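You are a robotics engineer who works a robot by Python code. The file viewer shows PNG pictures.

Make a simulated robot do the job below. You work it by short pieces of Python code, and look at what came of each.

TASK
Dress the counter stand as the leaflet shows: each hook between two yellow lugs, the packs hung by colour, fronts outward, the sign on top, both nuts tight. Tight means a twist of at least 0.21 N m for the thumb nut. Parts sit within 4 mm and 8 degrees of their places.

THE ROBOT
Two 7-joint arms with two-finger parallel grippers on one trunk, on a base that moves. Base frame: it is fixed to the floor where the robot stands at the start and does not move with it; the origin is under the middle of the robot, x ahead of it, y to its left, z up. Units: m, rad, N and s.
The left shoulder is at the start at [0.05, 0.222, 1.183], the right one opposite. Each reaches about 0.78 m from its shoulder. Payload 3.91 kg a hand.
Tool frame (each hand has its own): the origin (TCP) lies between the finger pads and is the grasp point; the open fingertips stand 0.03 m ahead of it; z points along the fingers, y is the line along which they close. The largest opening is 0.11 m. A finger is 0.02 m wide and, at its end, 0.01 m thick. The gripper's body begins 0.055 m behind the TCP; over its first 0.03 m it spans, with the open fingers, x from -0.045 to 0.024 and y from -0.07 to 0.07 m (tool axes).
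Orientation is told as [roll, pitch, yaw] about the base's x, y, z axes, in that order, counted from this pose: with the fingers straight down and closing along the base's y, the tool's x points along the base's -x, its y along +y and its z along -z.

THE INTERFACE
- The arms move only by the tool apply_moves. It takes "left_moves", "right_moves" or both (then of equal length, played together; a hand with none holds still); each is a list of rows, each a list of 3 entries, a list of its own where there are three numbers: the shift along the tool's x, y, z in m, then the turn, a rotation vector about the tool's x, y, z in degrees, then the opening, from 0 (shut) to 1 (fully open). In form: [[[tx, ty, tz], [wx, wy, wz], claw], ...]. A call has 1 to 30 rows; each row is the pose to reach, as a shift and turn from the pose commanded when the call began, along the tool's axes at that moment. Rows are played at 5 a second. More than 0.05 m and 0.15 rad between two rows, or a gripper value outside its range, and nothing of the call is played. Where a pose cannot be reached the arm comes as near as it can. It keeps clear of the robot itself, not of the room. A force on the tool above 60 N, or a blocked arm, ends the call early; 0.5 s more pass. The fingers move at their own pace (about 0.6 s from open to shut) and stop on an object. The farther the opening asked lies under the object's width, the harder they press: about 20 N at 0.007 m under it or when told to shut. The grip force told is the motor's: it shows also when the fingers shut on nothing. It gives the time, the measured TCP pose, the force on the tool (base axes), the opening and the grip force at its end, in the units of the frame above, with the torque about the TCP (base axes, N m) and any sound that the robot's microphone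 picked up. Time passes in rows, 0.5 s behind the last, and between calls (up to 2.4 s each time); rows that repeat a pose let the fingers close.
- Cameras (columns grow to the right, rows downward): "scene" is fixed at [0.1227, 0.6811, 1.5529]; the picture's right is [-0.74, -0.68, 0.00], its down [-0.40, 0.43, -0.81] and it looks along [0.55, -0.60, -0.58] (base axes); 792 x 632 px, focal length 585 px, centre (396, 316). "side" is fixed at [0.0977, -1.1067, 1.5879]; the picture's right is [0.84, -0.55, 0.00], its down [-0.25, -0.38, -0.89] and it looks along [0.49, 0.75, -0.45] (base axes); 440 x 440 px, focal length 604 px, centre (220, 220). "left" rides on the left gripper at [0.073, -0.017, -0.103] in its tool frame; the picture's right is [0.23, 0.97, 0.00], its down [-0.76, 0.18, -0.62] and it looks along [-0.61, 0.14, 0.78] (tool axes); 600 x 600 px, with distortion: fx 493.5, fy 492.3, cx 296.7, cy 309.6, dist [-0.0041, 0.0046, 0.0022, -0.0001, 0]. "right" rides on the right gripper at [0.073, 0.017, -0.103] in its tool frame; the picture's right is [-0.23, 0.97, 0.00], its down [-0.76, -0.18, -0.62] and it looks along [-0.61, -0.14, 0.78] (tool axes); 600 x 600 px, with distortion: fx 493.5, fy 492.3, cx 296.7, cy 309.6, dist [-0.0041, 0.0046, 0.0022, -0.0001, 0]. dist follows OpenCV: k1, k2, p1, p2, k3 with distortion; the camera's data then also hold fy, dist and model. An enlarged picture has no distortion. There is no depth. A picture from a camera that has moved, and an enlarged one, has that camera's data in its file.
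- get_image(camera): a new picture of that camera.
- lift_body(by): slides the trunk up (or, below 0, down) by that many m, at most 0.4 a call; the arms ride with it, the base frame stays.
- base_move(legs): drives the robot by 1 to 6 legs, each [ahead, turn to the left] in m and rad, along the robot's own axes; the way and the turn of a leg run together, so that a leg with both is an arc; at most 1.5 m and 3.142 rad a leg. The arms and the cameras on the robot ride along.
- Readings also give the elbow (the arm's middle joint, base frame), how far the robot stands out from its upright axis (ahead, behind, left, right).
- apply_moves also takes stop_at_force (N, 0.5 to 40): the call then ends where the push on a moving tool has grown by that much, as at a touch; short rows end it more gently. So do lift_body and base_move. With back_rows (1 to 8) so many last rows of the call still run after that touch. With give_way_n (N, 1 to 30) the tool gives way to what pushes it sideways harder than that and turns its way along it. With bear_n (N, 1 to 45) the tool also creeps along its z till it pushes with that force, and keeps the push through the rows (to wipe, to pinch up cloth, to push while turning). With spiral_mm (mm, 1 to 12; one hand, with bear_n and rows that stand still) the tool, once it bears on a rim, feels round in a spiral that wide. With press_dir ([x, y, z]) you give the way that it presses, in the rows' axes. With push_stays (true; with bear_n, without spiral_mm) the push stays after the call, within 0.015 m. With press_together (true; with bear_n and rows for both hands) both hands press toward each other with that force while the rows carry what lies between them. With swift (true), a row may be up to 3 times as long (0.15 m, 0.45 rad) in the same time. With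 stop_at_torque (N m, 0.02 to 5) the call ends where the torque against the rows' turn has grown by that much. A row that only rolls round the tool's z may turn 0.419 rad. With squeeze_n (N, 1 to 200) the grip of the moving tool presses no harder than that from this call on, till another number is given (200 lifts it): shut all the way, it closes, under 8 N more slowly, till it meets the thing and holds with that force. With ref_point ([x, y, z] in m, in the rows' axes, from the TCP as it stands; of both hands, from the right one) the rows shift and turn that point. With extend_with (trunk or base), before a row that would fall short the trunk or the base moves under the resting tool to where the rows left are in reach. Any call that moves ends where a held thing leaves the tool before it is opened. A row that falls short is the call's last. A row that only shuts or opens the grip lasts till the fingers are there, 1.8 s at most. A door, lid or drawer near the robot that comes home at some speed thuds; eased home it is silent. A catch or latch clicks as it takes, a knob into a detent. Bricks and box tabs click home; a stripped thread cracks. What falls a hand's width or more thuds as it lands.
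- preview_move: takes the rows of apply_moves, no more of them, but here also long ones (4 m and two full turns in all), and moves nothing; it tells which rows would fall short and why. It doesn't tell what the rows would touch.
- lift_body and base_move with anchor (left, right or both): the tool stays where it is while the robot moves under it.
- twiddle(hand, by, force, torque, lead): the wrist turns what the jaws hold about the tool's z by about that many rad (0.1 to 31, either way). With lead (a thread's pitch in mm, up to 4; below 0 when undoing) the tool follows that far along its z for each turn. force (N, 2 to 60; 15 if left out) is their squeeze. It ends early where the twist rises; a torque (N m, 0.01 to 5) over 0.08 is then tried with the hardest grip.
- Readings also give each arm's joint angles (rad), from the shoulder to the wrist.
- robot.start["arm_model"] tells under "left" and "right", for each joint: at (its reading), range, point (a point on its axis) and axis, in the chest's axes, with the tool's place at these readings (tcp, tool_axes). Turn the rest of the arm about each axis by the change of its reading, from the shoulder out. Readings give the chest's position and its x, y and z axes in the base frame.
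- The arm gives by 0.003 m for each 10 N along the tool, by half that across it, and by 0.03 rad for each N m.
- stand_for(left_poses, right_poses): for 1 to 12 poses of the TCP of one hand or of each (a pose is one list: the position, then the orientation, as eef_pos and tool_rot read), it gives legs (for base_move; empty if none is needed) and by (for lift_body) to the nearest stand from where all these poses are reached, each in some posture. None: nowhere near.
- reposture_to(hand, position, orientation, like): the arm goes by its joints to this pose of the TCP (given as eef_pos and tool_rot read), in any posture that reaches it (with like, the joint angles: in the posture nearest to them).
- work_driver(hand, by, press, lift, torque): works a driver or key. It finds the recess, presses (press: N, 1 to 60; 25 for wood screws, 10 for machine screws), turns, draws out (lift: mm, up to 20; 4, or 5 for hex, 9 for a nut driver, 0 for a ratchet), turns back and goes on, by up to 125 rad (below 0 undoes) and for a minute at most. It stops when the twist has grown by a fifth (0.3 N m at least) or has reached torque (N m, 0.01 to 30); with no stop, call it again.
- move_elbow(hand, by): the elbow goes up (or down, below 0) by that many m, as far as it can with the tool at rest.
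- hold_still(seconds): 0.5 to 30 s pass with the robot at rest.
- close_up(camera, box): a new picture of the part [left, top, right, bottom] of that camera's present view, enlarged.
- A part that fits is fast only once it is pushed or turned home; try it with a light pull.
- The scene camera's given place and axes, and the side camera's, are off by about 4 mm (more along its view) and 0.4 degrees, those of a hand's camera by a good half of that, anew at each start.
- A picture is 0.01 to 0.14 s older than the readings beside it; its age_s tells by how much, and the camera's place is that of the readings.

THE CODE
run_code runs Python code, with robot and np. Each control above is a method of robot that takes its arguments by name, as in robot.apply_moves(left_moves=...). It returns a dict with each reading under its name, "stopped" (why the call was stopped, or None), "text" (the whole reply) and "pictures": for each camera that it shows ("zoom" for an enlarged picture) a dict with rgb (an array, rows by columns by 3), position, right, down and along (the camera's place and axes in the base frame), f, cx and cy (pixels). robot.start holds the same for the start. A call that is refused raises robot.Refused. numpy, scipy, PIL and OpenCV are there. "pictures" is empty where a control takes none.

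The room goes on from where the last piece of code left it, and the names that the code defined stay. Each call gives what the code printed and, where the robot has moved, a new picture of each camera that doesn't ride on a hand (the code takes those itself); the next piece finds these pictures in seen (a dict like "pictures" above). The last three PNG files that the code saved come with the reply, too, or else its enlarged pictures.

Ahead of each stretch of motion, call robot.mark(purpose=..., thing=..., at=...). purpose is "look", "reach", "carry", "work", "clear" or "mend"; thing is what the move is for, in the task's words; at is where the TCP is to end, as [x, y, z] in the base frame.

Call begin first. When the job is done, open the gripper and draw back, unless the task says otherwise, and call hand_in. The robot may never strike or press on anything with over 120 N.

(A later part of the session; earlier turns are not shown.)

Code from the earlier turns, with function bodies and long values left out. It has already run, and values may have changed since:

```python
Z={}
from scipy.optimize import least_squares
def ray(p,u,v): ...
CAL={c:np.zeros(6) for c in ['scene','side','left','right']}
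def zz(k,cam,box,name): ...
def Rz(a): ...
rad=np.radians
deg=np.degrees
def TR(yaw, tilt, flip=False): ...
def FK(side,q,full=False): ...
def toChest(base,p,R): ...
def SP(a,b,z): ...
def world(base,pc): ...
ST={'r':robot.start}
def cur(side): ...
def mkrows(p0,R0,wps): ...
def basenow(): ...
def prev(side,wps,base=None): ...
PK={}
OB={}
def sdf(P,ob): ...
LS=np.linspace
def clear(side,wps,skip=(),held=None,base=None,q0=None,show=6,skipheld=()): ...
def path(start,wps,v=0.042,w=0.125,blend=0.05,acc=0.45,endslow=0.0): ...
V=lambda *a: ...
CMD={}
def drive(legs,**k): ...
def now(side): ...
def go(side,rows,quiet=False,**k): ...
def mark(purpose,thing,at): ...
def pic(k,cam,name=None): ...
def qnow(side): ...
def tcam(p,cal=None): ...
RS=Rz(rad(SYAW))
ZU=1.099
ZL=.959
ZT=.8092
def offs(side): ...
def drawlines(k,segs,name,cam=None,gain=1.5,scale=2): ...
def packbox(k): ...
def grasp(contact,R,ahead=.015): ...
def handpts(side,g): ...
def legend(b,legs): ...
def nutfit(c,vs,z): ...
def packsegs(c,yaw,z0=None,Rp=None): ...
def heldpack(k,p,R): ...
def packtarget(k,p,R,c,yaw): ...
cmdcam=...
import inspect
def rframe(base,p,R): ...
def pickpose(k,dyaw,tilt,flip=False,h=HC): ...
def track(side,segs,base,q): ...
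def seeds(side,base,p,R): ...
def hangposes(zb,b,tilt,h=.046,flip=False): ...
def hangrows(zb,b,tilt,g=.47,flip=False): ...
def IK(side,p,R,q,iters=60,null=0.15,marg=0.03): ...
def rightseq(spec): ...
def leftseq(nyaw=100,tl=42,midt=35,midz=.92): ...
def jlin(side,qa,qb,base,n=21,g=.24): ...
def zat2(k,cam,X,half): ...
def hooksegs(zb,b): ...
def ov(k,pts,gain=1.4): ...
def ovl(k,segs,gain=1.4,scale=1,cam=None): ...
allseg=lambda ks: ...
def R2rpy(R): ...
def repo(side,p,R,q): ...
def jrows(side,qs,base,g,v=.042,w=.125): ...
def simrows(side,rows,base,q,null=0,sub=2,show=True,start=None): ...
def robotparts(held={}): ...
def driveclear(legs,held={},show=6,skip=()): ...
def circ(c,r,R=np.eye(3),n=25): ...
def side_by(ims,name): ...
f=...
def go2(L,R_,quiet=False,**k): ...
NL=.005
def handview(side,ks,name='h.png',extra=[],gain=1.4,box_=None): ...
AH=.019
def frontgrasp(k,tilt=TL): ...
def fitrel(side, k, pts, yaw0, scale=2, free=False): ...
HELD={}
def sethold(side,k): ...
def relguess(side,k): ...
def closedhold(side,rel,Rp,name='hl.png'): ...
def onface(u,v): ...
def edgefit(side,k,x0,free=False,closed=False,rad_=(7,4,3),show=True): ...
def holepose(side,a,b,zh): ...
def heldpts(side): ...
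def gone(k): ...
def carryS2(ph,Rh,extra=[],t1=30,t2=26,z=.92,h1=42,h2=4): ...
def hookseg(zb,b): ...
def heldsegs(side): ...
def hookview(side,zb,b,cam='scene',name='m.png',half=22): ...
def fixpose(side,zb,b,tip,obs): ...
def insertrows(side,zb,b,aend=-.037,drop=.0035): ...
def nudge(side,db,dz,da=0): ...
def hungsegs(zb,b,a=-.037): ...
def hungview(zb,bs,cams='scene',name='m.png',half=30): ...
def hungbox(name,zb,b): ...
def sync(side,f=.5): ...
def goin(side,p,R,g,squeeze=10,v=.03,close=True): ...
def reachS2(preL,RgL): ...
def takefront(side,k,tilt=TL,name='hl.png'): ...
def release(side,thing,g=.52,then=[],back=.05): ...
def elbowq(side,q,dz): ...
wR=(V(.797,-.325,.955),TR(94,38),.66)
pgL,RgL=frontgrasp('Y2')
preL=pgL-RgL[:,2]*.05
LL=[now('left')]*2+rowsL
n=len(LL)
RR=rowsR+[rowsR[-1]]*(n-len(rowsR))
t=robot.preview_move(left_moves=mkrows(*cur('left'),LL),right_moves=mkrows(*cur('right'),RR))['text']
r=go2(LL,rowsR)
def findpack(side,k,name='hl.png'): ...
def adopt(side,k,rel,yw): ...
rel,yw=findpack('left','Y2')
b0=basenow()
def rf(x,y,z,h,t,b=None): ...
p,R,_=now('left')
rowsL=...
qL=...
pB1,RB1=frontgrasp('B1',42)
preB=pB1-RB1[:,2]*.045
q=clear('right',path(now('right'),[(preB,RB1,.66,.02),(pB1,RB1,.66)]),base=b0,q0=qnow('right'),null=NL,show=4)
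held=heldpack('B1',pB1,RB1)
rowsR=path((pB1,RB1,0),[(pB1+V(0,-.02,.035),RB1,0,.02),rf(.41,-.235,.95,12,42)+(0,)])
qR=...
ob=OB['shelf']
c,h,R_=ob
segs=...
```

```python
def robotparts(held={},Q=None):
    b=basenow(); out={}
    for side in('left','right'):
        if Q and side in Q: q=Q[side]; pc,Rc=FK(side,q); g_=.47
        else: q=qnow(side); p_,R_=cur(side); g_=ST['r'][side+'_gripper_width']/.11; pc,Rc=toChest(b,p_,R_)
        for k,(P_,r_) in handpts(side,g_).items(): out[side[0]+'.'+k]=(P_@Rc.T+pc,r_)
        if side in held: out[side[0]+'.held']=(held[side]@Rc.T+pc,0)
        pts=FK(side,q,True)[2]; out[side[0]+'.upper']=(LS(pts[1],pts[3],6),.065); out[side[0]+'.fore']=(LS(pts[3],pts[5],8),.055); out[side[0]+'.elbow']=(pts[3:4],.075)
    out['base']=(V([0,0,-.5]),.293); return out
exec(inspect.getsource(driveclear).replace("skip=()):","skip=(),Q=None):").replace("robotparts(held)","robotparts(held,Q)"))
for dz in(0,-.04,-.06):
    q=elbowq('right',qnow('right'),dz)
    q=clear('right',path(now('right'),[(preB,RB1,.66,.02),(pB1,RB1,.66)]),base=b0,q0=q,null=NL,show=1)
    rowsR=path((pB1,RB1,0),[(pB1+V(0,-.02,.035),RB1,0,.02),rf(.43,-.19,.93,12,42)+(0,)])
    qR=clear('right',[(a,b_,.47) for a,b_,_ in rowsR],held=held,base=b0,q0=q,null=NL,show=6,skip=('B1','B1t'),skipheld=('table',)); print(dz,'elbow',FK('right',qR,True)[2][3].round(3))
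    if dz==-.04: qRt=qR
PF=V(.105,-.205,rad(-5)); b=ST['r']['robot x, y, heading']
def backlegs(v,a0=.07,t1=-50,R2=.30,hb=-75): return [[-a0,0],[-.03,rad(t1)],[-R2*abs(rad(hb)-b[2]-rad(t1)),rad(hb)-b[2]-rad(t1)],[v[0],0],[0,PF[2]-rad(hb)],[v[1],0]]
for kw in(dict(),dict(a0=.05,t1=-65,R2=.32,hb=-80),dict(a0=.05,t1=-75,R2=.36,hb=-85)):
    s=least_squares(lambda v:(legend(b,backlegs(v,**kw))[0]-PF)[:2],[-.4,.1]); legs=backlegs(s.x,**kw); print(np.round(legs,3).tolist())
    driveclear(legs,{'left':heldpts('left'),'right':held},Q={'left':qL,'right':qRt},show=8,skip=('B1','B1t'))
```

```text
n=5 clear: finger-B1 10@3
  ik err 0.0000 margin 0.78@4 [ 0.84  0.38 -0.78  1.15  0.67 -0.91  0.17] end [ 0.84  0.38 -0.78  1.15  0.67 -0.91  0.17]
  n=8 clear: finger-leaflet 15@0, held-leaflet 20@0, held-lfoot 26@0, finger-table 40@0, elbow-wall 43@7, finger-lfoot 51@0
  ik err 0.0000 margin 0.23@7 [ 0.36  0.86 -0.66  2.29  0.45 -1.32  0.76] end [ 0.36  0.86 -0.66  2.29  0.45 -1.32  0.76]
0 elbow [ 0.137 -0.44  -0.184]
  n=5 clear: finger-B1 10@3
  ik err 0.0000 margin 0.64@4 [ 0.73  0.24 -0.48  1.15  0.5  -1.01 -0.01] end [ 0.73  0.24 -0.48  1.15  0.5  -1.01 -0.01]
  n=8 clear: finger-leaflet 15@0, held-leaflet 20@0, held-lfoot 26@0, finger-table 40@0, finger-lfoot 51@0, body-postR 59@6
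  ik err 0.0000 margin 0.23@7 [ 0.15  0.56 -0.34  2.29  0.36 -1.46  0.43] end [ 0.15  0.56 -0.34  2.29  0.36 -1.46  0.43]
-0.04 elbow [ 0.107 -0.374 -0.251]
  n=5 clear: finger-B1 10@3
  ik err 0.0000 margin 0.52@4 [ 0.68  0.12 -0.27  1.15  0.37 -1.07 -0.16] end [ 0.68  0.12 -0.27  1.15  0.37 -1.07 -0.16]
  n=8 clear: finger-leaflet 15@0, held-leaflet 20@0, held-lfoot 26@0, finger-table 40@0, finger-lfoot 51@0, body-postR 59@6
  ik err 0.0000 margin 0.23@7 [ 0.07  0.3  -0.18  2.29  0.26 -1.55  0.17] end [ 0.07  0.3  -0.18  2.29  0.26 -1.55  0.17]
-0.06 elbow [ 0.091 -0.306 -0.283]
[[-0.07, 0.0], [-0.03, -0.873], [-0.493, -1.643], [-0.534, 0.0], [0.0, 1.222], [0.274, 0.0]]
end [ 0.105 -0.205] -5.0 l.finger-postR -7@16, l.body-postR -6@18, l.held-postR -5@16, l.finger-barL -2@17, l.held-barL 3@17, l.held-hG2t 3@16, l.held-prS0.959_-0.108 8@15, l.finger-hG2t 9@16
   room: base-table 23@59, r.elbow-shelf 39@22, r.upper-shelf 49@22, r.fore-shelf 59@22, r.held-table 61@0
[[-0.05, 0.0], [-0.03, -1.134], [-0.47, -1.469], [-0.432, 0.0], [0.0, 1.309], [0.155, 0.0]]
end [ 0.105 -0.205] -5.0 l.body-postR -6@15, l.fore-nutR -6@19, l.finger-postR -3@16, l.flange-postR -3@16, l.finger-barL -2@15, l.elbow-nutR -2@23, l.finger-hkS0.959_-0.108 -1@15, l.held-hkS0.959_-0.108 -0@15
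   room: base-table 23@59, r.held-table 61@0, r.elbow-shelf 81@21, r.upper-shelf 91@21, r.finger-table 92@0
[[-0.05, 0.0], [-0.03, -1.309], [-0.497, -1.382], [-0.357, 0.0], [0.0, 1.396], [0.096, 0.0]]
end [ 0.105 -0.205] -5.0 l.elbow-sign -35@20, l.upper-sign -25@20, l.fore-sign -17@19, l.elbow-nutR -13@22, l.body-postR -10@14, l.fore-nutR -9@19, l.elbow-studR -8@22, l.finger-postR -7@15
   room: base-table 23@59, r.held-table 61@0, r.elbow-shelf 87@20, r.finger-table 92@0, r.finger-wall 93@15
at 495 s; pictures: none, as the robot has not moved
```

```python
p,R,_=now('left')
for (x,y,z,h,t) in((.44,.10,1.265,-15,42),(.46,.12,1.265,-10,48)):
    rowsL=path((p,R,0),[(p+V(-.004,-.02,.05),R,0,.03),(V(.695,-.51,1.17),TR(58,42),0,.06),(V(.62,-.47,1.265),TR(56,42),0,.05),rf(x,y,z,h,t)+(0,)])
    qL=clear('left',[(a,b_,.47) for a,b_,_ in rowsL],held=heldpts('left'),base=b0,q0=qnow('left'),null=NL,show=5,skipheld=('table',)); print(prev('left',rowsL)['text']); print('elbow',FK('left',qL,True)[2][3].round(3))
    for kw in(dict(a0=.0,t1=-72,R2=.32,hb=-85),dict(a0=.02,t1=-72,R2=.34,hb=-85)):
        s=least_squares(lambda v:(legend(b,backlegs(v,**kw))[0]-PF)[:2],[-.4,.1]); legs=backlegs(s.x,**kw); print(np.round(legs,3).tolist())
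        driveclear(legs,{'left':heldpts('left'),'right':held},Q={'left':qL,'right':qRt},show=8,skip=('B1','B1t'))
```

```text
n=17 clear: body-nutR 22@5, body-strip 23@5, fore-postR 27@0, fore-strip 29@1, body-postR 29@0
  ik err 0.0000 margin 0.10@0 [ 1.38 -0.3  -1.96  1.3   0.7  -1.27  1.78] end [ 1.9   0.64 -1.14  1.96  1.41 -1.7   1.03]
every row is in reach
elbow [0.282 0.387 0.089]
[[-0.0, 0.0], [-0.03, -1.257], [-0.459, -1.434], [-0.342, 0.0], [0.0, 1.396], [0.057, 0.0]]
end [ 0.105 -0.205] -5.0 r.held-prS0.959_-0.108 16@59, r.finger-prS0.959_-0.108 23@59, base-table 23@59, l.elbow-sign 28@18, r.held-hG2 33@59, l.upper-sign 33@18, r.finger-hG2 34@59, l.held-sign 35@12
   room: base-table 23@59, r.held-table 61@0, r.finger-wall 80@15, r.held-wall 91@15, r.finger-table 92@0
[[-0.02, 0.0], [-0.03, -1.257], [-0.488, -1.434], [-0.345, 0.0], [0.0, 1.396], [0.084, 0.0]]
end [ 0.105 -0.205] -5.0 r.held-prS0.959_-0.108 16@59, r.finger-prS0.959_-0.108 23@59, base-table 23@59, l.elbow-sign 30@18, r.held-hG2 33@59, r.finger-hG2 34@59, l.held-sign 35@12, l.upper-sign 40@18
   room: base-table 23@59, r.held-table 61@0, r.finger-wall 86@15, r.finger-table 92@0, r.held-wall 97@15
  n=17 clear: body-nutR 22@5, body-strip 25@5, fore-postR 27@0, fore-strip 28@1, held-nutR 29@8
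  ik err 0.0000 margin 0.10@0 [ 1.39 -0.3  -1.96  1.3   0.71 -1.27  1.78] end [ 1.9   0.7  -1.18  2.    1.29 -1.64  1.08]
every row is in reach
elbow [0.274 0.401 0.084]
[[-0.0, 0.0], [-0.03, -1.257], [-0.459, -1.434], [-0.342, 0.0], [0.0, 1.396], [0.057, 0.0]]
end [ 0.105 -0.205] -5.0 r.held-prS0.959_-0.108 16@59, l.elbow-sign 22@18, r.finger-prS0.959_-0.108 23@59, base-table 23@59, l.upper-sign 28@18, r.held-hG2 33@59, r.finger-hG2 34@59, l.held-sign 36@12
   room: base-table 23@59, r.held-table 61@0, r.finger-wall 80@15, r.held-wall 91@15, r.finger-table 92@0
[[-0.02, 0.0], [-0.03, -1.257], [-0.488, -1.434], [-0.345, 0.0], [0.0, 1.396], [0.084, 0.0]]
end [ 0.105 -0.205] -5.0 r.held-prS0.959_-0.108 16@59, l.elbow-sign 23@18, r.finger-prS0.959_-0.108 23@59, base-table 23@59, l.upper-sign 33@18, r.held-hG2 33@59, r.finger-hG2 34@59, l.held-sign 35@12
   room: base-table 23@59, r.held-table 61@0, r.finger-wall 86@15, r.finger-table 92@0, r.held-wall 97@15
at 495 s; pictures: scene, side
```

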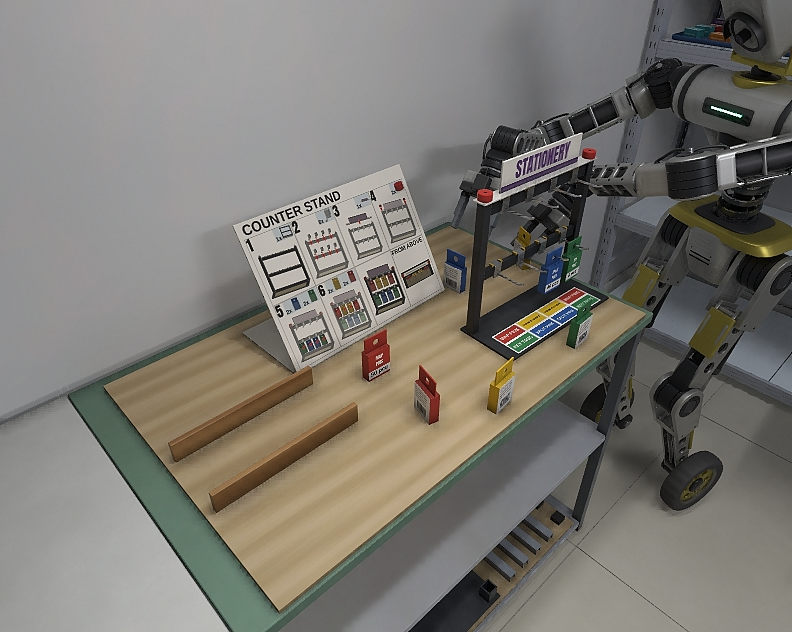

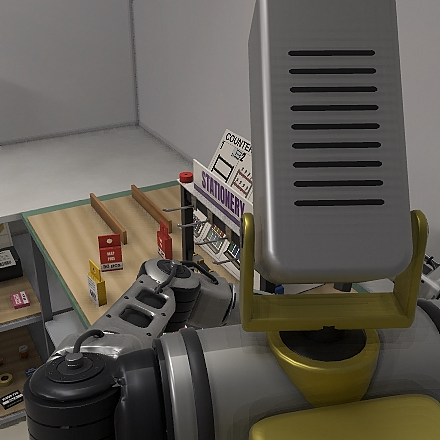

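```python
p,R,_=now('left'); tL=rf(.44,.10,1.275,-15,42)
rowsL=path((p,R,0),[(p+V(-.002,-.024,.05),R,0,.03),(V(.70,-.52,1.18),TR(58,42),0,.06),(V(.62,-.475,1.275),TR(56,42),0,.05),tL+(0,)])
qL=clear('left',[(a,b_,.47) for a,b_,_ in rowsL],held=heldpts('left'),base=b0,q0=qnow('left'),null=NL,show=5,skipheld=('table',)); t=prev('left',rowsL)['text']; assert 'every row' in t
mark('carry','yellow pack',tL[0]); r=go('left',rowsL); assert not r['stopped']
sync('right'); mark('reach','blue pack',pB1)
r=go('right',path(now('right'),[(preB,RB1,.66)],endslow=.3))
rel,yw=findpack('right','B1','hr.png')
```

```text
n=17 clear: fore-postR 28@0, body-nutR 29@5, fore-strip 30@1, body-postR 30@0, fore-nutR 31@1
  ik err 0.0000 margin 0.10@0 [ 1.38 -0.3  -1.96  1.3   0.7  -1.27  1.78] end [ 1.91  0.63 -1.11  1.93  1.42 -1.72  1.02]
left p[0.4737, -0.3748, 1.2752] rpy[0.29, -42.34, 53.57] F[0.0, 0.2, -0.4] T[-0.03, 0.02, 0.03] w0.0510 g9.6 q[1.93, 0.62, -1.14, 1.93, 1.42, -1.71, 1.03] el[0.1529, -0.4194, 1.28]
t498.8 stop=None base[0.4045, -0.8176, 1.207] chestz 1.185 {"left joints allow a turn about the tool's z of": [4.014, -1.92]}
   off mm [ 1.3 -0.8  0.2] deg [ 0.4  -0.03 -0.16]
right p[0.7869, -0.2988, 0.9025] rpy[0.52, -42.0, 88.12] F[0.2, 0.3, -0.5] T[0.01, 0.04, -0.03] w0.0725 g0.0 q[0.79, 0.48, -0.75, 1.39, 0.67, -1.04, 0.24] el[0.8211, -0.7102, 1.0042]
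t500.1 stop=None base[0.4045, -0.8175, 1.207] chestz 1.185 {"right joints allow a turn about the tool's z of": [3.665, -4.363]}
   off mm [-1.6  0.1 -0.3] deg [0.01 0.38 0.11]
edgefit rel [  2.7  44.5 -95.2] yaw 88.6 roll/pitch [-0.  0.] inliers 37/52
pack by cmd [ 0.7912 -0.2544  0.8076] by meas [ 0.7896 -0.2543  0.8073] model [ 0.7898 -0.2561  0.    ]
at 500 s; pictures: scene, side, hr.png
```

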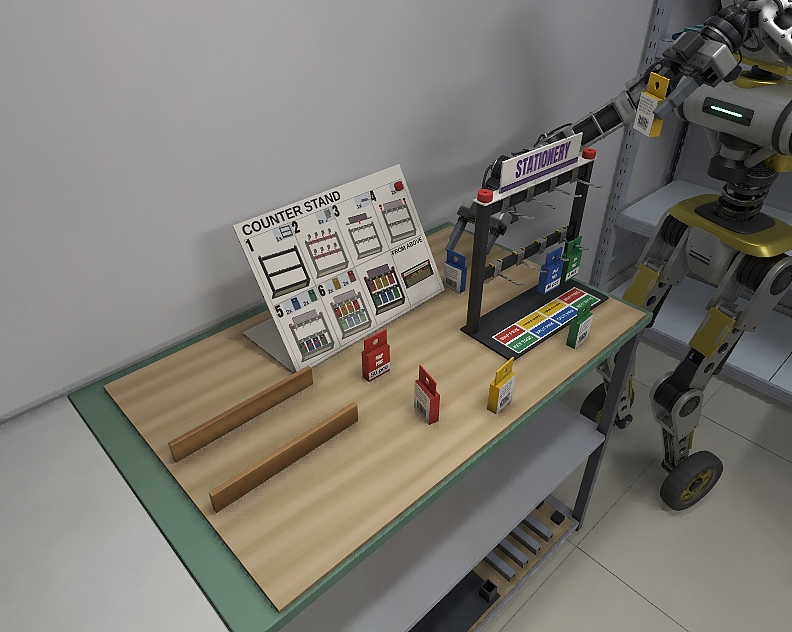

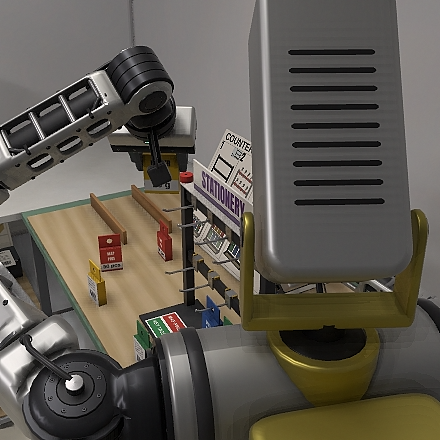

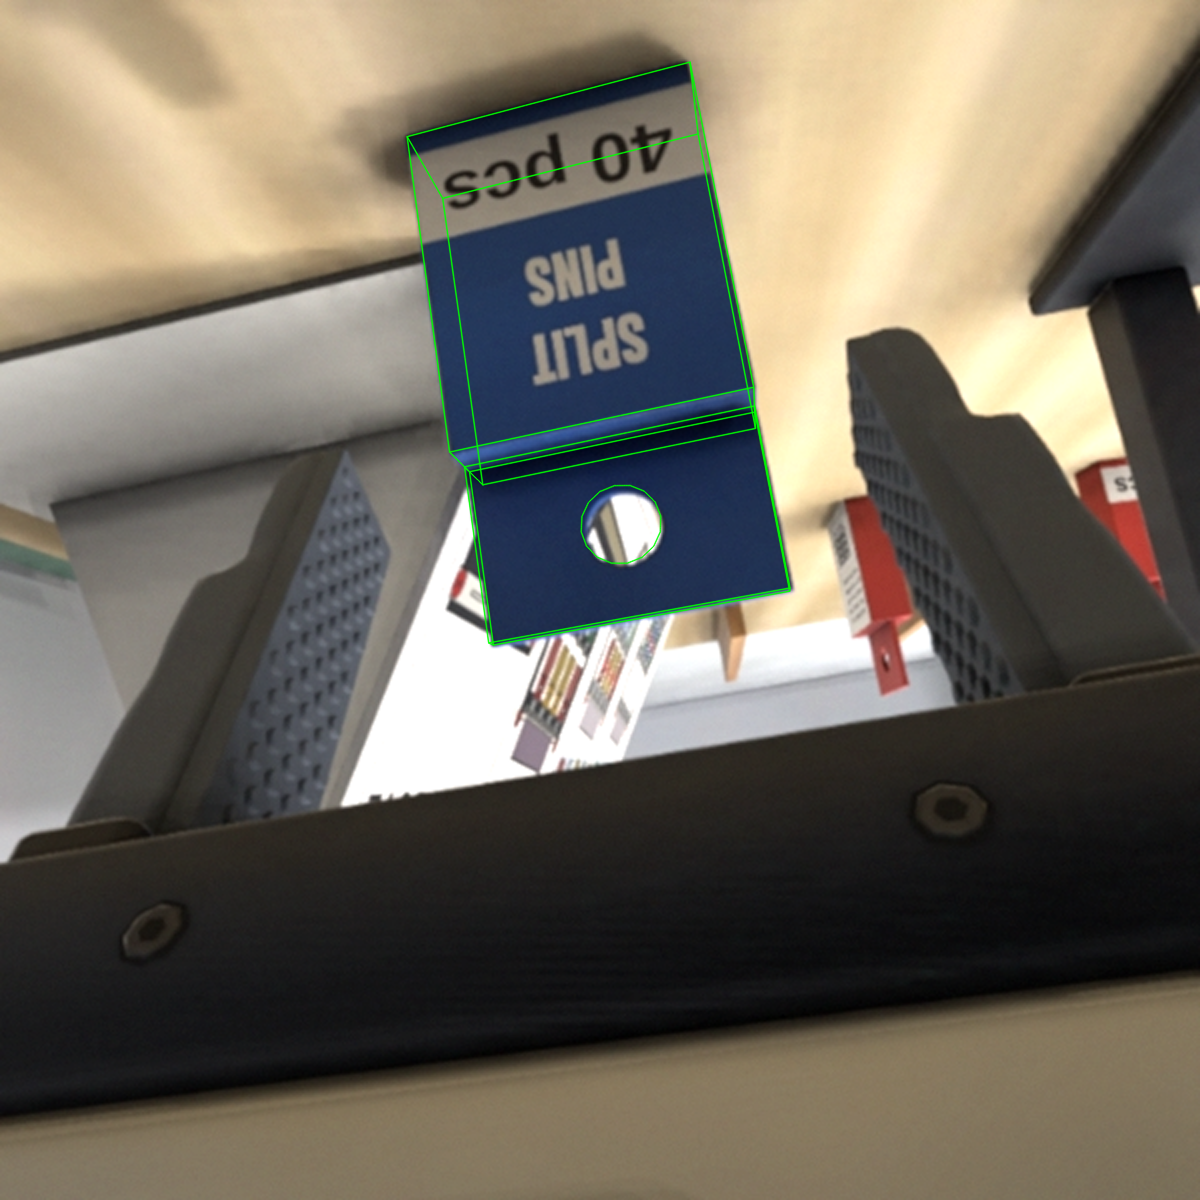

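```python
pic('tl','left'); pic('tr','right')
def tipz(k,uv,y):
    c=tcam(Z[k]); o,d=ray(c,uv[0]/2,uv[1]/2); return ((o+d*(y-o[1])/d[1])*1000).round(1), ((o+d*(.01-o[0])/d[0])*1000).round(1)
print('left far finger tip corner',tipz('tl',(845,462),.0363)); print('right far finger tip corner',tipz('tr',(345,452),-.0363))
print('left near',tipz('tl',(350,351),-.0363),'right near',tipz('tr',(848,342),.0363))
print(CAL['right'],CAL['left'])
CAL['right']=CAL['right']+np.r_[-.002*V(0,-.62,.78),0,0,0]
print('right far after',tipz('tr',(345,452),-.0363),'near',tipz('tr',(848,342),.0363))
rel,yw=findpack('right','B1','hr.png')
```

```text
left far finger tip corner (array([10.6, 36.3, 27.2]), array([10. , 36.8, 28.5]))
right far finger tip corner (array([ 11.2, -36.3,  27.5]), array([ 10. , -37.3,  29.9]))
left near (array([ 12.3, -36.3,  24.7]), array([ 10. , -37. ,  29.5])) right near (array([12.2, 36.3, 26.1]), array([10. , 37.1, 30.7]))
[-0.0015  0.0003  0.0033 -0.0008 -0.0003  0.0003] [-0.0001  0.0004  0.0013  0.0024  0.0037 -0.0041]
right far after (array([ 11.2, -36.3,  25.5]), array([ 10. , -37.3,  28. ])) near (array([12.2, 36.3, 24.1]), array([10. , 37.1, 28.7]))
edgefit rel [  2.7  43.1 -93.7] yaw 88.8 roll/pitch [-0.  0.] inliers 41/52
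pack by cmd [ 0.7912 -0.2558  0.8091] by meas [ 0.7896 -0.2557  0.8088] model [ 0.7898 -0.2561  0.    ]
at 500 s; pictures: hr.png
```

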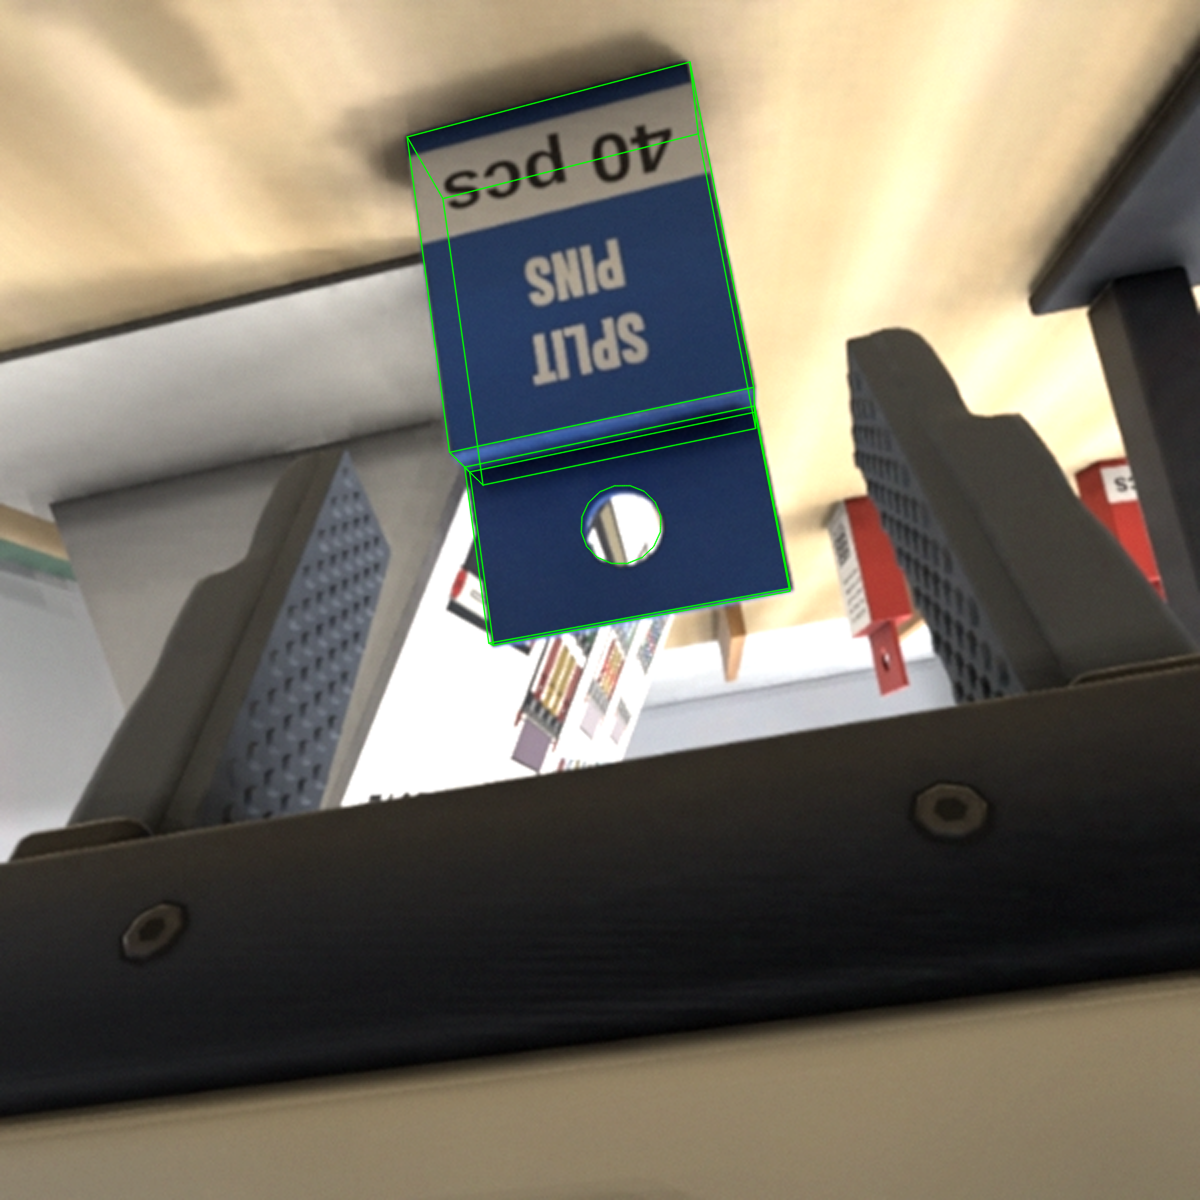

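```python
CMD['right']=(PK['B1']['c']+V(0,0,ZT)-rel,now('right')[1]); PK['B1']['yaw']=88.5
takefront('right','B1',name='hr.png'); sync('right')
p,R,_=now('right'); tR=rf(.425,-.19,.93,12,42)
rowsR=path((p,R,0),[(p+V(0,-.02,.035),R,0,.02),tR+(0,)])
qR=clear('right',[(a,b_,.47) for a,b_,_ in rowsR],held=heldpts('right'),base=basenow(),q0=qnow('right'),null=NL,show=6,skipheld=('table',))
gap=sdf(world(basenow(),FK('right',qR,True)[2])[3][None],OB['wall'])[0]-.075; print('gap',gap); t=prev('right',rowsR)['text']; assert gap>.03 and 'every row' in t
mark('carry','blue pack',tR[0]); r=go('right',rowsR)
PF=V(.088,-.205,rad(-5)); b=ST['r']['robot x, y, heading']
def backlegs(v,t1=-72,R2=.32,hb=-85): return [[-.03,rad(t1)],[-R2*abs(rad(hb)-b[2]-rad(t1)),rad(hb)-b[2]-rad(t1)],[v[0],0],[0,PF[2]-rad(hb)],[v[1],0]]
for kw in(dict(),dict(R2=.34)):
    s=least_squares(lambda v:(legend(b,backlegs(v,**kw))[0]-PF)[:2],[-.4,.1]); legs=backlegs(s.x,**kw); print(np.round(legs,3).tolist())
    driveclear(legs,{'left':heldpts('left'),'right':heldpts('right')},show=8)
    tr=legend(b,legs)[1]; print('   corner dist',np.hypot(tr[:,0]-.405,tr[:,1]+.482).min().round(3))
```

```text
edgefit rel [ -0.3  12.5 -59.7] yaw 88.8 roll/pitch [-0.4  0. ] inliers 41/52
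   nominal [  0.3  12.7 -60.1]
right p[0.79, -0.2686, 0.8693] rpy[-0.06, -42.28, 88.46] F[-0.3, 0.1, 0.3] T[0.04, -0.01, -0.01] w0.0514 g9.9 q[0.83, 0.38, -0.77, 1.15, 0.67, -0.91, 0.15] el[0.8001, -0.6852, 1.0051]
t502.8 stop=None base[0.4045, -0.8175, 1.207] chestz 1.185 {'left_mean force': [-0.07, 0.0, -0.47], 'right_mean force': [0.17, -0.12, 0.25], "right joints allow a turn about the tool's z of": [3.665, -4.189]}
   off mm [ 0.6  0.2 -0. ] deg [ 0.28 -0.05 -0.07]
edgefit rel [  0.6  12.7 -60.1] yaw 89.4 roll/pitch [-0.  0.] inliers 37/52
   before, centred [  0.3  12.5 -59.7]
   in tool [30.8 -0.2 53.2]
  n=9 clear: finger-leaflet 14@0, held-leaflet 19@0, held-lfoot 24@0, finger-table 39@0, elbow-wall 45@8, finger-lfoot 49@0
  ik err 0.0000 margin 0.21@8 [ 0.34  0.86 -0.64  2.3   0.44 -1.33  0.76] end [ 0.34  0.86 -0.64  2.3   0.44 -1.33  0.76]
gap 0.04493233260627873
right p[0.739, -0.4909, 0.9303] rpy[0.06, -42.28, 81.07] F[-0.8, -0.2, -0.3] T[-0.01, -0.01, -0.01] w0.0510 g9.7 q[0.35, 0.87, -0.64, 2.3, 0.44, -1.32, 0.76] el[0.8665, -0.8535, 0.9983]
t505.0 stop=None base[0.4045, -0.8175, 1.207] chestz 1.1814 {"right joints allow a turn about the tool's z of": [2.793, -4.887]}
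   off mm [2.5 0.5 0.3] deg [ 0.29 -0.    0.19]
[[-0.03, -1.257], [-0.459, -1.434], [-0.341, 0.0], [0.0, 1.396], [0.04, 0.0]]
end [ 0.088 -0.205] -5.0 base-table 31@20, l.elbow-sign 33@8, r.held-prS0.959_-0.108 35@49, r.finger-prS0.959_-0.108 38@49, l.upper-sign 38@8, l.held-sign 46@2, r.elbow-wall 50@0, r.held-plate 52@49
   room: base-table 31@20, r.elbow-wall 50@0, r.upper-wall 60@0, r.held-table 61@39, r.elbow-shelf 64@10
   corner dist 0.331
[[-0.03, -1.257], [-0.488, -1.434], [-0.324, 0.0], [0.0, 1.396], [0.058, 0.0]]
end [ 0.088 -0.205] -5.0 base-table 32@0, l.elbow-sign 33@8, r.held-prS0.959_-0.108 35@49, r.finger-prS0.959_-0.108 38@49, l.upper-sign 38@8, l.held-sign 46@2, r.elbow-wall 50@0, r.held-plate 52@49
   room: base-table 32@0, r.elbow-wall 50@0, r.upper-wall 60@0, r.held-table 61@39, r.elbow-shelf 65@10
   corner dist 0.338
at 505 s; pictures: scene, side, hr.png
```

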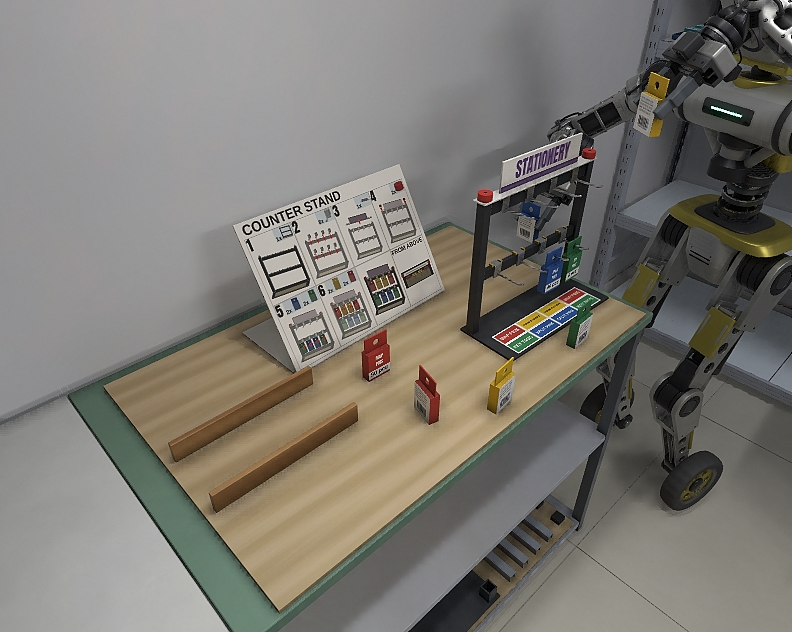

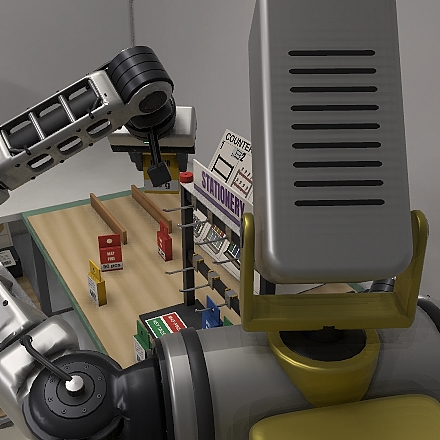

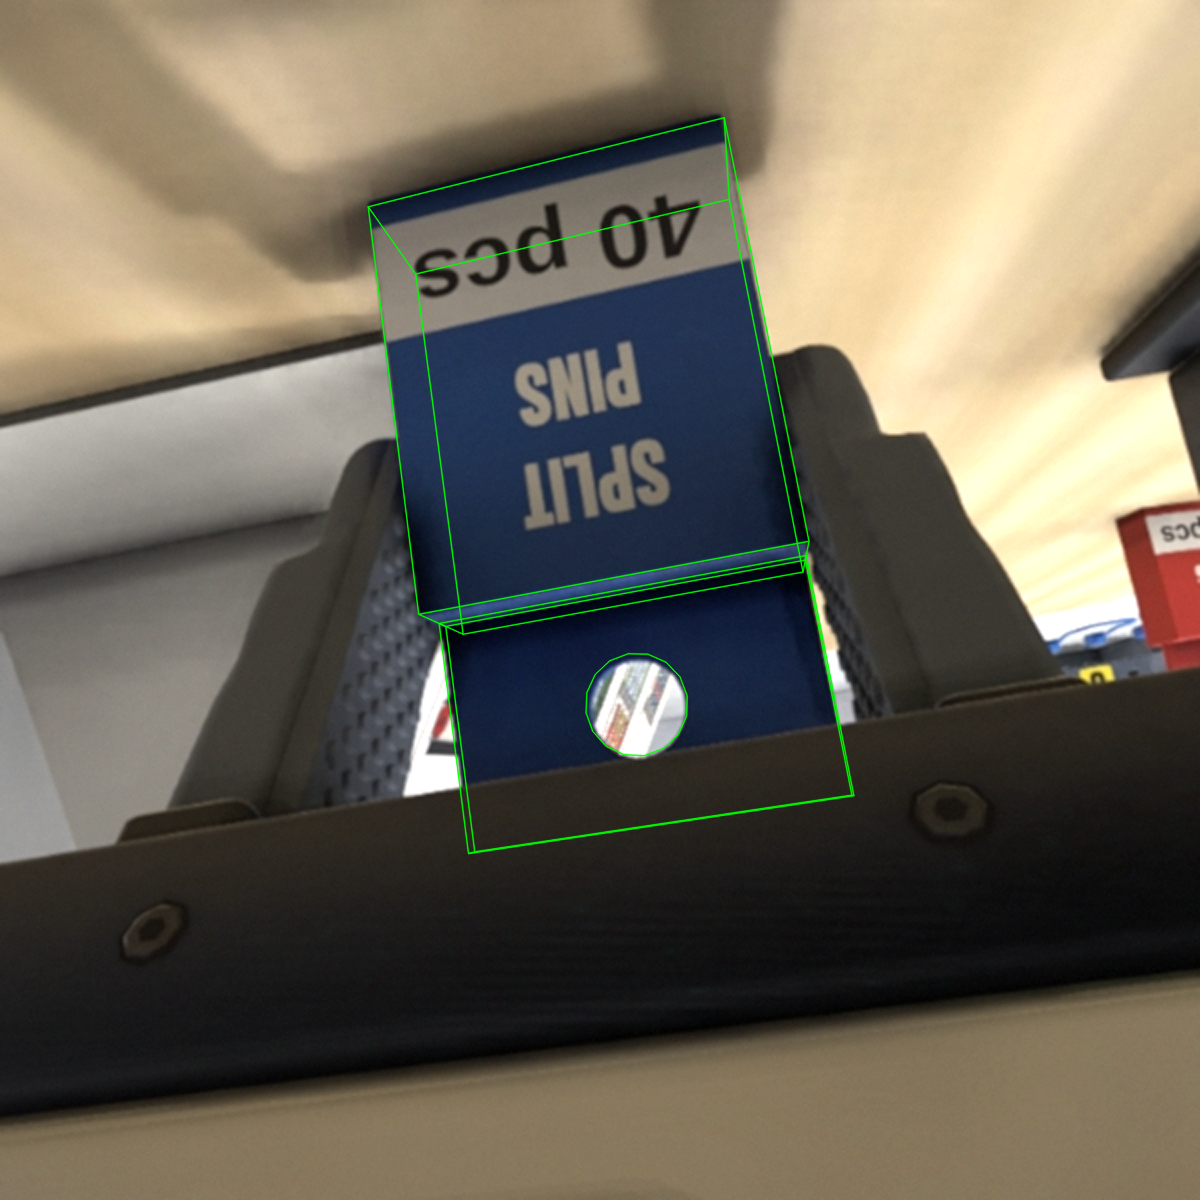

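```python
import copy
PFb=(PF[0],PF[1],PF[2],1.185); bn=basenow()
def moved(side):
    pc,Rc=toChest(bn,*now(side)[:2]); return world(PFb,pc),Rz(PFb[2])@Rc
OB0=copy.deepcopy(OB); PK0=copy.deepcopy(PK); HELD0=copy.deepcopy(HELD)
def stdhold(tilt):
    R=TR(0,tilt); p=grasp(V(0,0,.046),R,AH)[0]; return (R.T@(-p),R.T)
def simhang(side,q,start,via,zb,b,name,nm):
    ph,Rh=holepose(side,-.09,b,zb-.013); pe=holepose(side,-.037,b,zb-.0215)[0]
    rows=path(start+(.47,),via+[(ph,Rh,.47)]); print(name,'carry'); q=clear(side,rows,held=heldpts(side),base=PFb,q0=q,null=NL,show=5,skipheld=('table',))
    rows=path((ph,Rh,.47),[(pe,Rh,.47)]); q=clear(side,rows,base=PFb,q0=q,null=NL,show=4); hungbox(nm,zb,b)
    pb=pe+RS@V(-.06,0,0); q=IK(side,*toChest(PFb,pb,Rh),q,null=0)[0]; return q,(pb,Rh)
q,last=simhang('right',qnow('right'),moved('right'),[(holepose('right',-.108,-.04,ZL-.013)[0],TR(-3,42),.47)],ZL,.036,'B1','hB1')
for dyaw,G1yaw in((-90,20),):
    pg,Rg=pickpose('G1',dyaw,0); up=V(0,0,.07)
    print('G1 reach'); q=clear('right',path(last+(.56,),[(last[0]+V(-.03,0,.035),TR(10,30),.45,.03),(pg+up,Rg,.38,.02),(pg,Rg,.38)]),base=PFb,q0=q,null=NL,show=5)
    c2=SP(-.158,.06,0); ps,Rs=packtarget('G1',pg,Rg,c2,G1yaw); held=heldpack('G1',pg,Rg); gone('G1')
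    print('G1 turn'); q=clear('right',path((pg,Rg,.18),[(pg+V(0,0,.015),Rg,.18,.01),((pg+ps)/2+V(0,0,.015),TR(10,0),.18),(ps+V(0,0,.015),Rs,.18,.01),(ps,Rs,.18)]),held=held,base=PFb,q0=q,null=NL,show=5,skipheld=('table',))
    PK['G1'].update(c=c2,yaw=G1yaw); packbox('G1'); pf,Rf=frontgrasp('G1')
    print('G1 regrasp'); q=clear('right',path((ps,Rs,.38),[(ps+up,Rs,.38,.02),(pf-Rf[:,2]*.07+V(0,0,.01),Rf,.66,.02),(pf,Rf,.66)]),base=PFb,q0=q,null=NL,show=5); gone('G1')
    q,last=simhang('right',q,(pf,Rf),[(pf+V(0,0,.05),Rf,.47,.03)],ZL,.108,'G1','hG1')
print('LEFT')
q,last=simhang('left',qnow('left'),moved('left'),[(holepose('left',-.115,0,ZU+.02)[0],TR(-8,42),.47)],ZU,-.036,'Y2','hY2')
for k,tl,b,via,via2 in(('Y1',38,.036,lambda:[(V(.50,-.14,1.06),TR(-70,25),.66),(V(.52,-.04,1.0),TR(-140,30),.66)],lambda pf:[(pf+V(0,0,.05),TR(PK['Y1']['yaw'],38),.47,.03),(V(.49,-.08,1.02),TR(-90,25),.47)]),('R1',42,-.108,lambda:[(V(.50,-.10,1.04),TR(25,35),.66)],lambda pf:[(pf+V(0,0,.05),TR(70,42),.47,.03),(V(.52,-.10,1.05),TR(20,35),.47),(holepose('left',-.115,-.04,ZU-.013)[0],TR(-6,42),.47)]),('R2',42,.108,lambda:[(V(.51,-.15,1.06),TR(-6,42),.66),(V(.58,.03,1.0),TR(-6,42),.66)],lambda pf:[(pf+V(0,0,.05),TR(-6,42),.47,.03),(V(.56,-.06,1.05),TR(-6,42),.47)])):
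    pf,Rf=frontgrasp(k,tl); print(k,'reach'); q=clear('left',path(last+(.6,),via()+[(pf-Rf[:,2]*.05,Rf,.66,.02),(pf,Rf,.66)]),base=PFb,q0=q,null=NL,show=5)
    HELD['left']=stdhold(tl); v2=via2(pf); gone(k); q,last=simhang('left',q,(pf,Rf),v2,ZU,b,k,'h'+k)
OB.clear(); OB.update(OB0); PK.clear(); PK.update(PK0); HELD.update(HELD0)
```

```text
B1 carry
  n=7 clear: held-prS0.959_0.036 12@6, held-prS0.959_-0.036 20@4, finger-prS0.959_-0.036 25@4, held-prS0.959_-0.108 25@2, finger-prS0.959_0.036 26@5
  ik err 0.0000 margin 0.21@0 [ 0.37  0.82 -0.67  2.3   0.41 -1.38  0.78] end [ 0.6   0.14 -1.    1.92 -0.05 -1.75  1.02]
  n=4 clear: finger-hB2 5@3, finger-hB2t 6@3, body-prS0.959_0.036 18@3, body-prS0.959_0.108 22@3
  ik err 0.0000 margin 0.28@0 [ 0.61  0.14 -0.99  1.9  -0.04 -1.73  1.01] end [ 0.67  0.12 -0.95  1.73  0.01 -1.61  0.98]
G1 reach
  n=18 clear: finger-G1 11@17, finger-G1t 12@8, body-G1t 23@17, finger-plate 24@17, body-prS0.959_0.036 28@16
  ik err 0.0000 margin 0.05@14 [ 0.96  0.26 -1.05  1.79  1.01 -1.95 -0.29] end [ 0.89  0.28 -1.16  1.7   0.93 -1.8  -0.39]
G1 turn
  n=25 clear: held-plate 16@11, body-prS0.959_0.036 22@3, finger-plate 30@24, wrist-prS1.099_0.036 30@9, fore-prS1.099_0.036 30@9
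  ik err 0.0000 margin 0.03@22 [ 0.76  0.05 -0.96  1.61  0.69 -1.98  2.15] end [ 0.73  0.04 -0.97  1.59  0.66 -1.94  2.22]
G1 regrasp
  n=19 clear: finger-G1t 7@8, finger-G1 10@18, finger-table 31@18, finger-plate 31@18, wrist-prS1.099_0.036 33@0
  ik err 0.0000 margin 0.03@2 [ 0.98  0.11 -1.09  1.69  0.95 -1.97  2.37] end [ 1.13  0.41 -1.8   2.07  0.28 -1.29  1.47]
G1 carry
  n=7 clear: held-prS0.959_0.108 12@6, held-plate 22@0, finger-hB1 30@6, finger-prS0.959_0.108 30@6, finger-prS0.959_0.036 36@5
  ik err 0.0000 margin 0.37@6 [ 1.2   0.06 -1.59  1.7   0.47 -1.64  1.64] end [ 1.2   0.06 -1.59  1.7   0.47 -1.64  1.64]
  n=4 clear: finger-hB1 5@3, finger-hB1t 6@3, finger-postL 13@3, body-prS0.959_0.108 18@3
  ik err 0.0000 margin 0.39@0 [ 1.2   0.06 -1.59  1.68  0.47 -1.62  1.63] end [ 1.22  0.05 -1.58  1.51  0.48 -1.48  1.54]
LEFT
Y2 carry
  n=9 clear: held-prS1.099_-0.036 12@8, finger-prS1.099_-0.036 19@6, finger-prS1.099_0.036 19@6, held-prS1.099_0.036 29@4, finger-prS1.099_-0.108 36@8
  ik err 0.0000 margin 0.30@0 [ 1.92  0.62 -1.15  1.94  1.42 -1.7   1.06] end [ 1.68  0.03 -1.59  1.76  0.95 -1.62  1.69]
  n=4 clear: body-prS1.099_-0.036 17@3, body-prS1.099_-0.108 21@3, body-prS1.099_0.036 21@3, finger-prS1.099_-0.036 24@3
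  ik err 0.0000 margin 0.40@0 [ 1.68  0.03 -1.6   1.73  0.95 -1.61  1.67] end [ 1.66  0.02 -1.62  1.57  0.93 -1.5   1.56]
Y1 reach
  n=28 clear: finger-Y1t 10@24, finger-Y1 10@26, finger-prS1.099_0.108 27@6, finger-prS1.099_0.036 30@1, finger-table 31@27
  ik err 0.0000 margin 0.16@25 [ 1.32  0.64 -1.6   1.19  1.87 -1.85 -2.44] end [ 1.26  0.68 -1.62  1.28  1.84 -1.77 -2.42]
Y1 carry
  n=28 clear: held-prS1.099_0.036 12@27, finger-prS1.099_0.108 25@24, held-prS1.099_0.108 26@23, finger-prS1.099_0.036 30@26, finger-hY2 30@27
  ik err 0.0000 margin 0.18@1 [ 1.32  0.72 -1.59  1.36  1.89 -1.83 -2.35] end [ 1.67  0.28 -1.56  1.93  1.02 -1.61  1.61]
  n=4 clear: finger-hY2 5@3, finger-hY2t 5@3, body-prS1.099_0.036 19@3, body-prS1.099_-0.036 22@3
  ik err 0.0000 margin 0.41@0 [ 1.67  0.28 -1.56  1.91  1.01 -1.6   1.6 ] end [ 1.65  0.26 -1.58  1.74  0.99 -1.5   1.48]
R1 reach
  n=14 clear: finger-R1 10@13, finger-R1t 10@12, finger-table 31@13, finger-prS1.099_0.108 36@0, finger-hY1 37@0
  ik err 0.0000 margin 0.12@6 [ 1.58  0.66 -1.67  2.2   1.01 -1.89  2.18] end [ 1.33  0.8  -1.84  1.73  0.8  -1.7   2.39]
R1 carry
  n=17 clear: held-prS1.099_-0.108 12@16, held-prS1.099_-0.036 24@14, finger-prS1.099_-0.108 26@15, finger-hY2 30@16, finger-prS1.099_-0.036 30@14
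  ik err 0.0000 margin 0.18@5 [ 1.57  0.77 -1.72  2.12  0.95 -1.83  2.14] end [ 1.72 -0.21 -1.62  1.48  0.99 -1.58  1.68]
  n=4 clear: finger-hY2 5@3, finger-hY2t 5@3, finger-postR 13@3, body-prS1.099_-0.108 18@3
  ik err 0.0000 margin 0.18@3 [ 1.69 -0.23 -1.65  1.29  0.98 -1.46  1.54] end [ 1.69 -0.23 -1.65  1.29  0.98 -1.46  1.54]
R2 reach
  n=18 clear: finger-R2 10@16, finger-R2t 10@16, finger-table 31@17, finger-prS1.099_-0.108 34@1, finger-prS1.099_-0.036 34@1
  ik err 0.0000 margin 0.17@8 [ 1.72  0.9  -1.75  2.34  0.85 -1.39  1.53] end [ 1.4   0.97 -1.91  1.46  0.82 -0.52  1.01]
R2 carry
  n=12 clear: held-prS1.099_0.108 12@11, finger-prS1.099_0.108 23@9, finger-hY1 30@11, finger-prS1.099_0.036 36@11, finger-hY1t 38@11
  ik err 0.0000 margin 0.27@7 [ 1.72  0.96 -1.73  2.25  0.89 -1.3   1.4 ] end [ 1.75  0.53 -1.66  2.14  0.97 -1.51  1.62]
  n=4 clear: finger-hY1 5@3, finger-hY1t 5@3, finger-postL 13@3, body-prS1.099_0.108 18@3
  ik err 0.0000 margin 0.40@0 [ 1.75  0.53 -1.67  2.11  0.96 -1.49  1.61] end [ 1.72  0.5  -1.68  1.94  0.94 -1.39  1.5 ]
at 505 s; pictures: none, as the robot has not moved
```

```python
mark('carry','blue pack and yellow pack',moved('right')[0])
r=drive(legs[:3]); print(legend(b,legs[:3])[0])
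b=ST['r']['robot x, y, heading']
f=lambda v:[[v[0],0],[0,PF[2]-b[2]],[v[1],0]]
s=least_squares(lambda v:(legend(b,f(v))[0]-PF)[:2],[0,.05]); legs2=f(s.x); print(np.round(legs2,3).tolist())
driveclear(legs2[1:],{'left':heldpts('left'),'right':heldpts('right')},show=6)
```

```text
left p[0.1721, -0.6293, 1.2754] rpy[0.46, -41.94, -101.07] F[0.0, -0.6, -0.3] T[-0.02, -0.03, -0.02] w0.0509 g9.6 q[1.93, 0.62, -1.13, 1.93, 1.43, -1.71, 1.02] el[0.4458, -0.4509, 1.28]
right p[-0.1148, -0.6356, 0.9298] rpy[0.11, -42.06, -73.85] F[0.0, 0.3, -0.3] T[0.02, 0.01, 0.0] w0.0510 g8.9 q[0.35, 0.86, -0.64, 2.3, 0.44, -1.33, 0.76] el[-0.382, -0.3625, 0.9976]
t514.0 stop=None base[0.0468, -0.198, -1.503] chestz 1.1831 {'cut short': 'leg 2'}
[0.475, 0.293, 0.449, 0.511]
Traceback (most recent call last):
  File "code179", line 2, in <module>
    r=drive(legs[:3]); print(legend(b,legs[:3])[0])
                             ~~~~~~^^^^^^^^^^^^
  File "code83", line 2, in legend
    x,y,h=b; tr=[]
    ^^^^^
TypeError: cannot unpack non-iterable float object
at 514 s; pictures: scene, side
```

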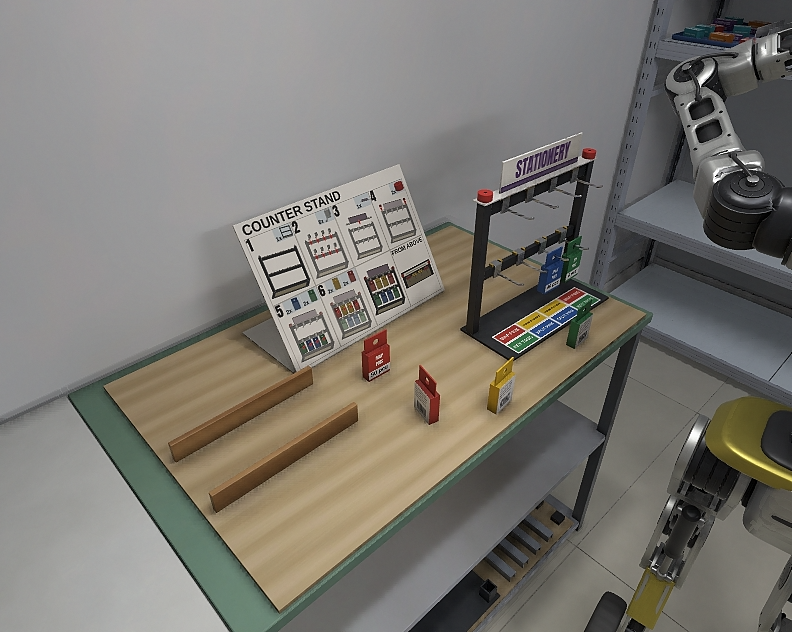

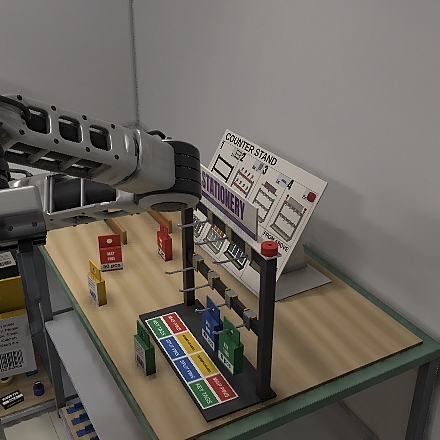

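```python
bb=ST['r']['robot x, y, heading']; legs2=[[0,PF[2]-bb[2]-.01],[.04,0]]
driveclear(legs2,{'left':heldpts('left'),'right':heldpts('right')},show=6)
r=drive(legs2)
b0=basenow()
ph,Rh=holepose('right',-.09,.036,ZL-.013)
rows=path(now('right'),[(holepose('right',-.108,-.03,ZL-.013)[0],TR(-3,42),0),(ph,Rh,0)],endslow=.3)
q=clear('right',[(a,b_,.47) for a,b_,_ in rows],held=heldpts('right'),base=b0,q0=qnow('right'),null=NL,show=6); print(prev('right',rows)['text'])
```

```text
end [ 0.087 -0.202] -5.6 r.held-prS0.959_-0.108 39@19, r.finger-prS0.959_-0.108 41@19, base-table 42@19, r.held-plate 52@15, r.finger-hG2 57@19, r.held-hG2 58@19
   room: base-table 42@19, r.held-table 60@9, r.finger-table 92@9, r.cam-table 134@19, r.body-table 145@9
left p[0.5333, -0.142, 1.2747] rpy[0.46, -42.0, -20.34] F[0.1, 0.3, -0.6] T[0.01, 0.03, 0.0] w0.0510 g10.0 q[1.93, 0.62, -1.13, 1.93, 1.42, -1.71, 1.02] el[0.4023, 0.1536, 1.2802]
right p[0.4926, -0.427, 0.9301] rpy[0.06, -42.17, 6.82] F[0.8, -0.6, -0.8] T[0.01, 0.01, 0.02] w0.0510 g9.2 q[0.35, 0.86, -0.64, 2.3, 0.44, -1.33, 0.76] el[0.184, -0.6514, 0.9998]
t518.6 stop=None base[0.0818, -0.1951, -0.087] chestz 1.1821 
[0.476, 0.293, 0.448, 0.511]
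  n=7 clear: held-prS0.959_0.036 12@6, held-prS0.959_-0.036 24@3, finger-prS0.959_-0.036 25@4, finger-prS0.959_0.036 25@4, finger-hB2 30@6, finger-G1t 30@2
  ik err 0.0000 margin 0.21@0 [ 0.37  0.82 -0.67  2.3   0.4  -1.37  0.78] end [ 0.61  0.15 -0.99  1.93 -0.03 -1.75  1.01]
every row is in reach
at 519 s; pictures: scene, side
```

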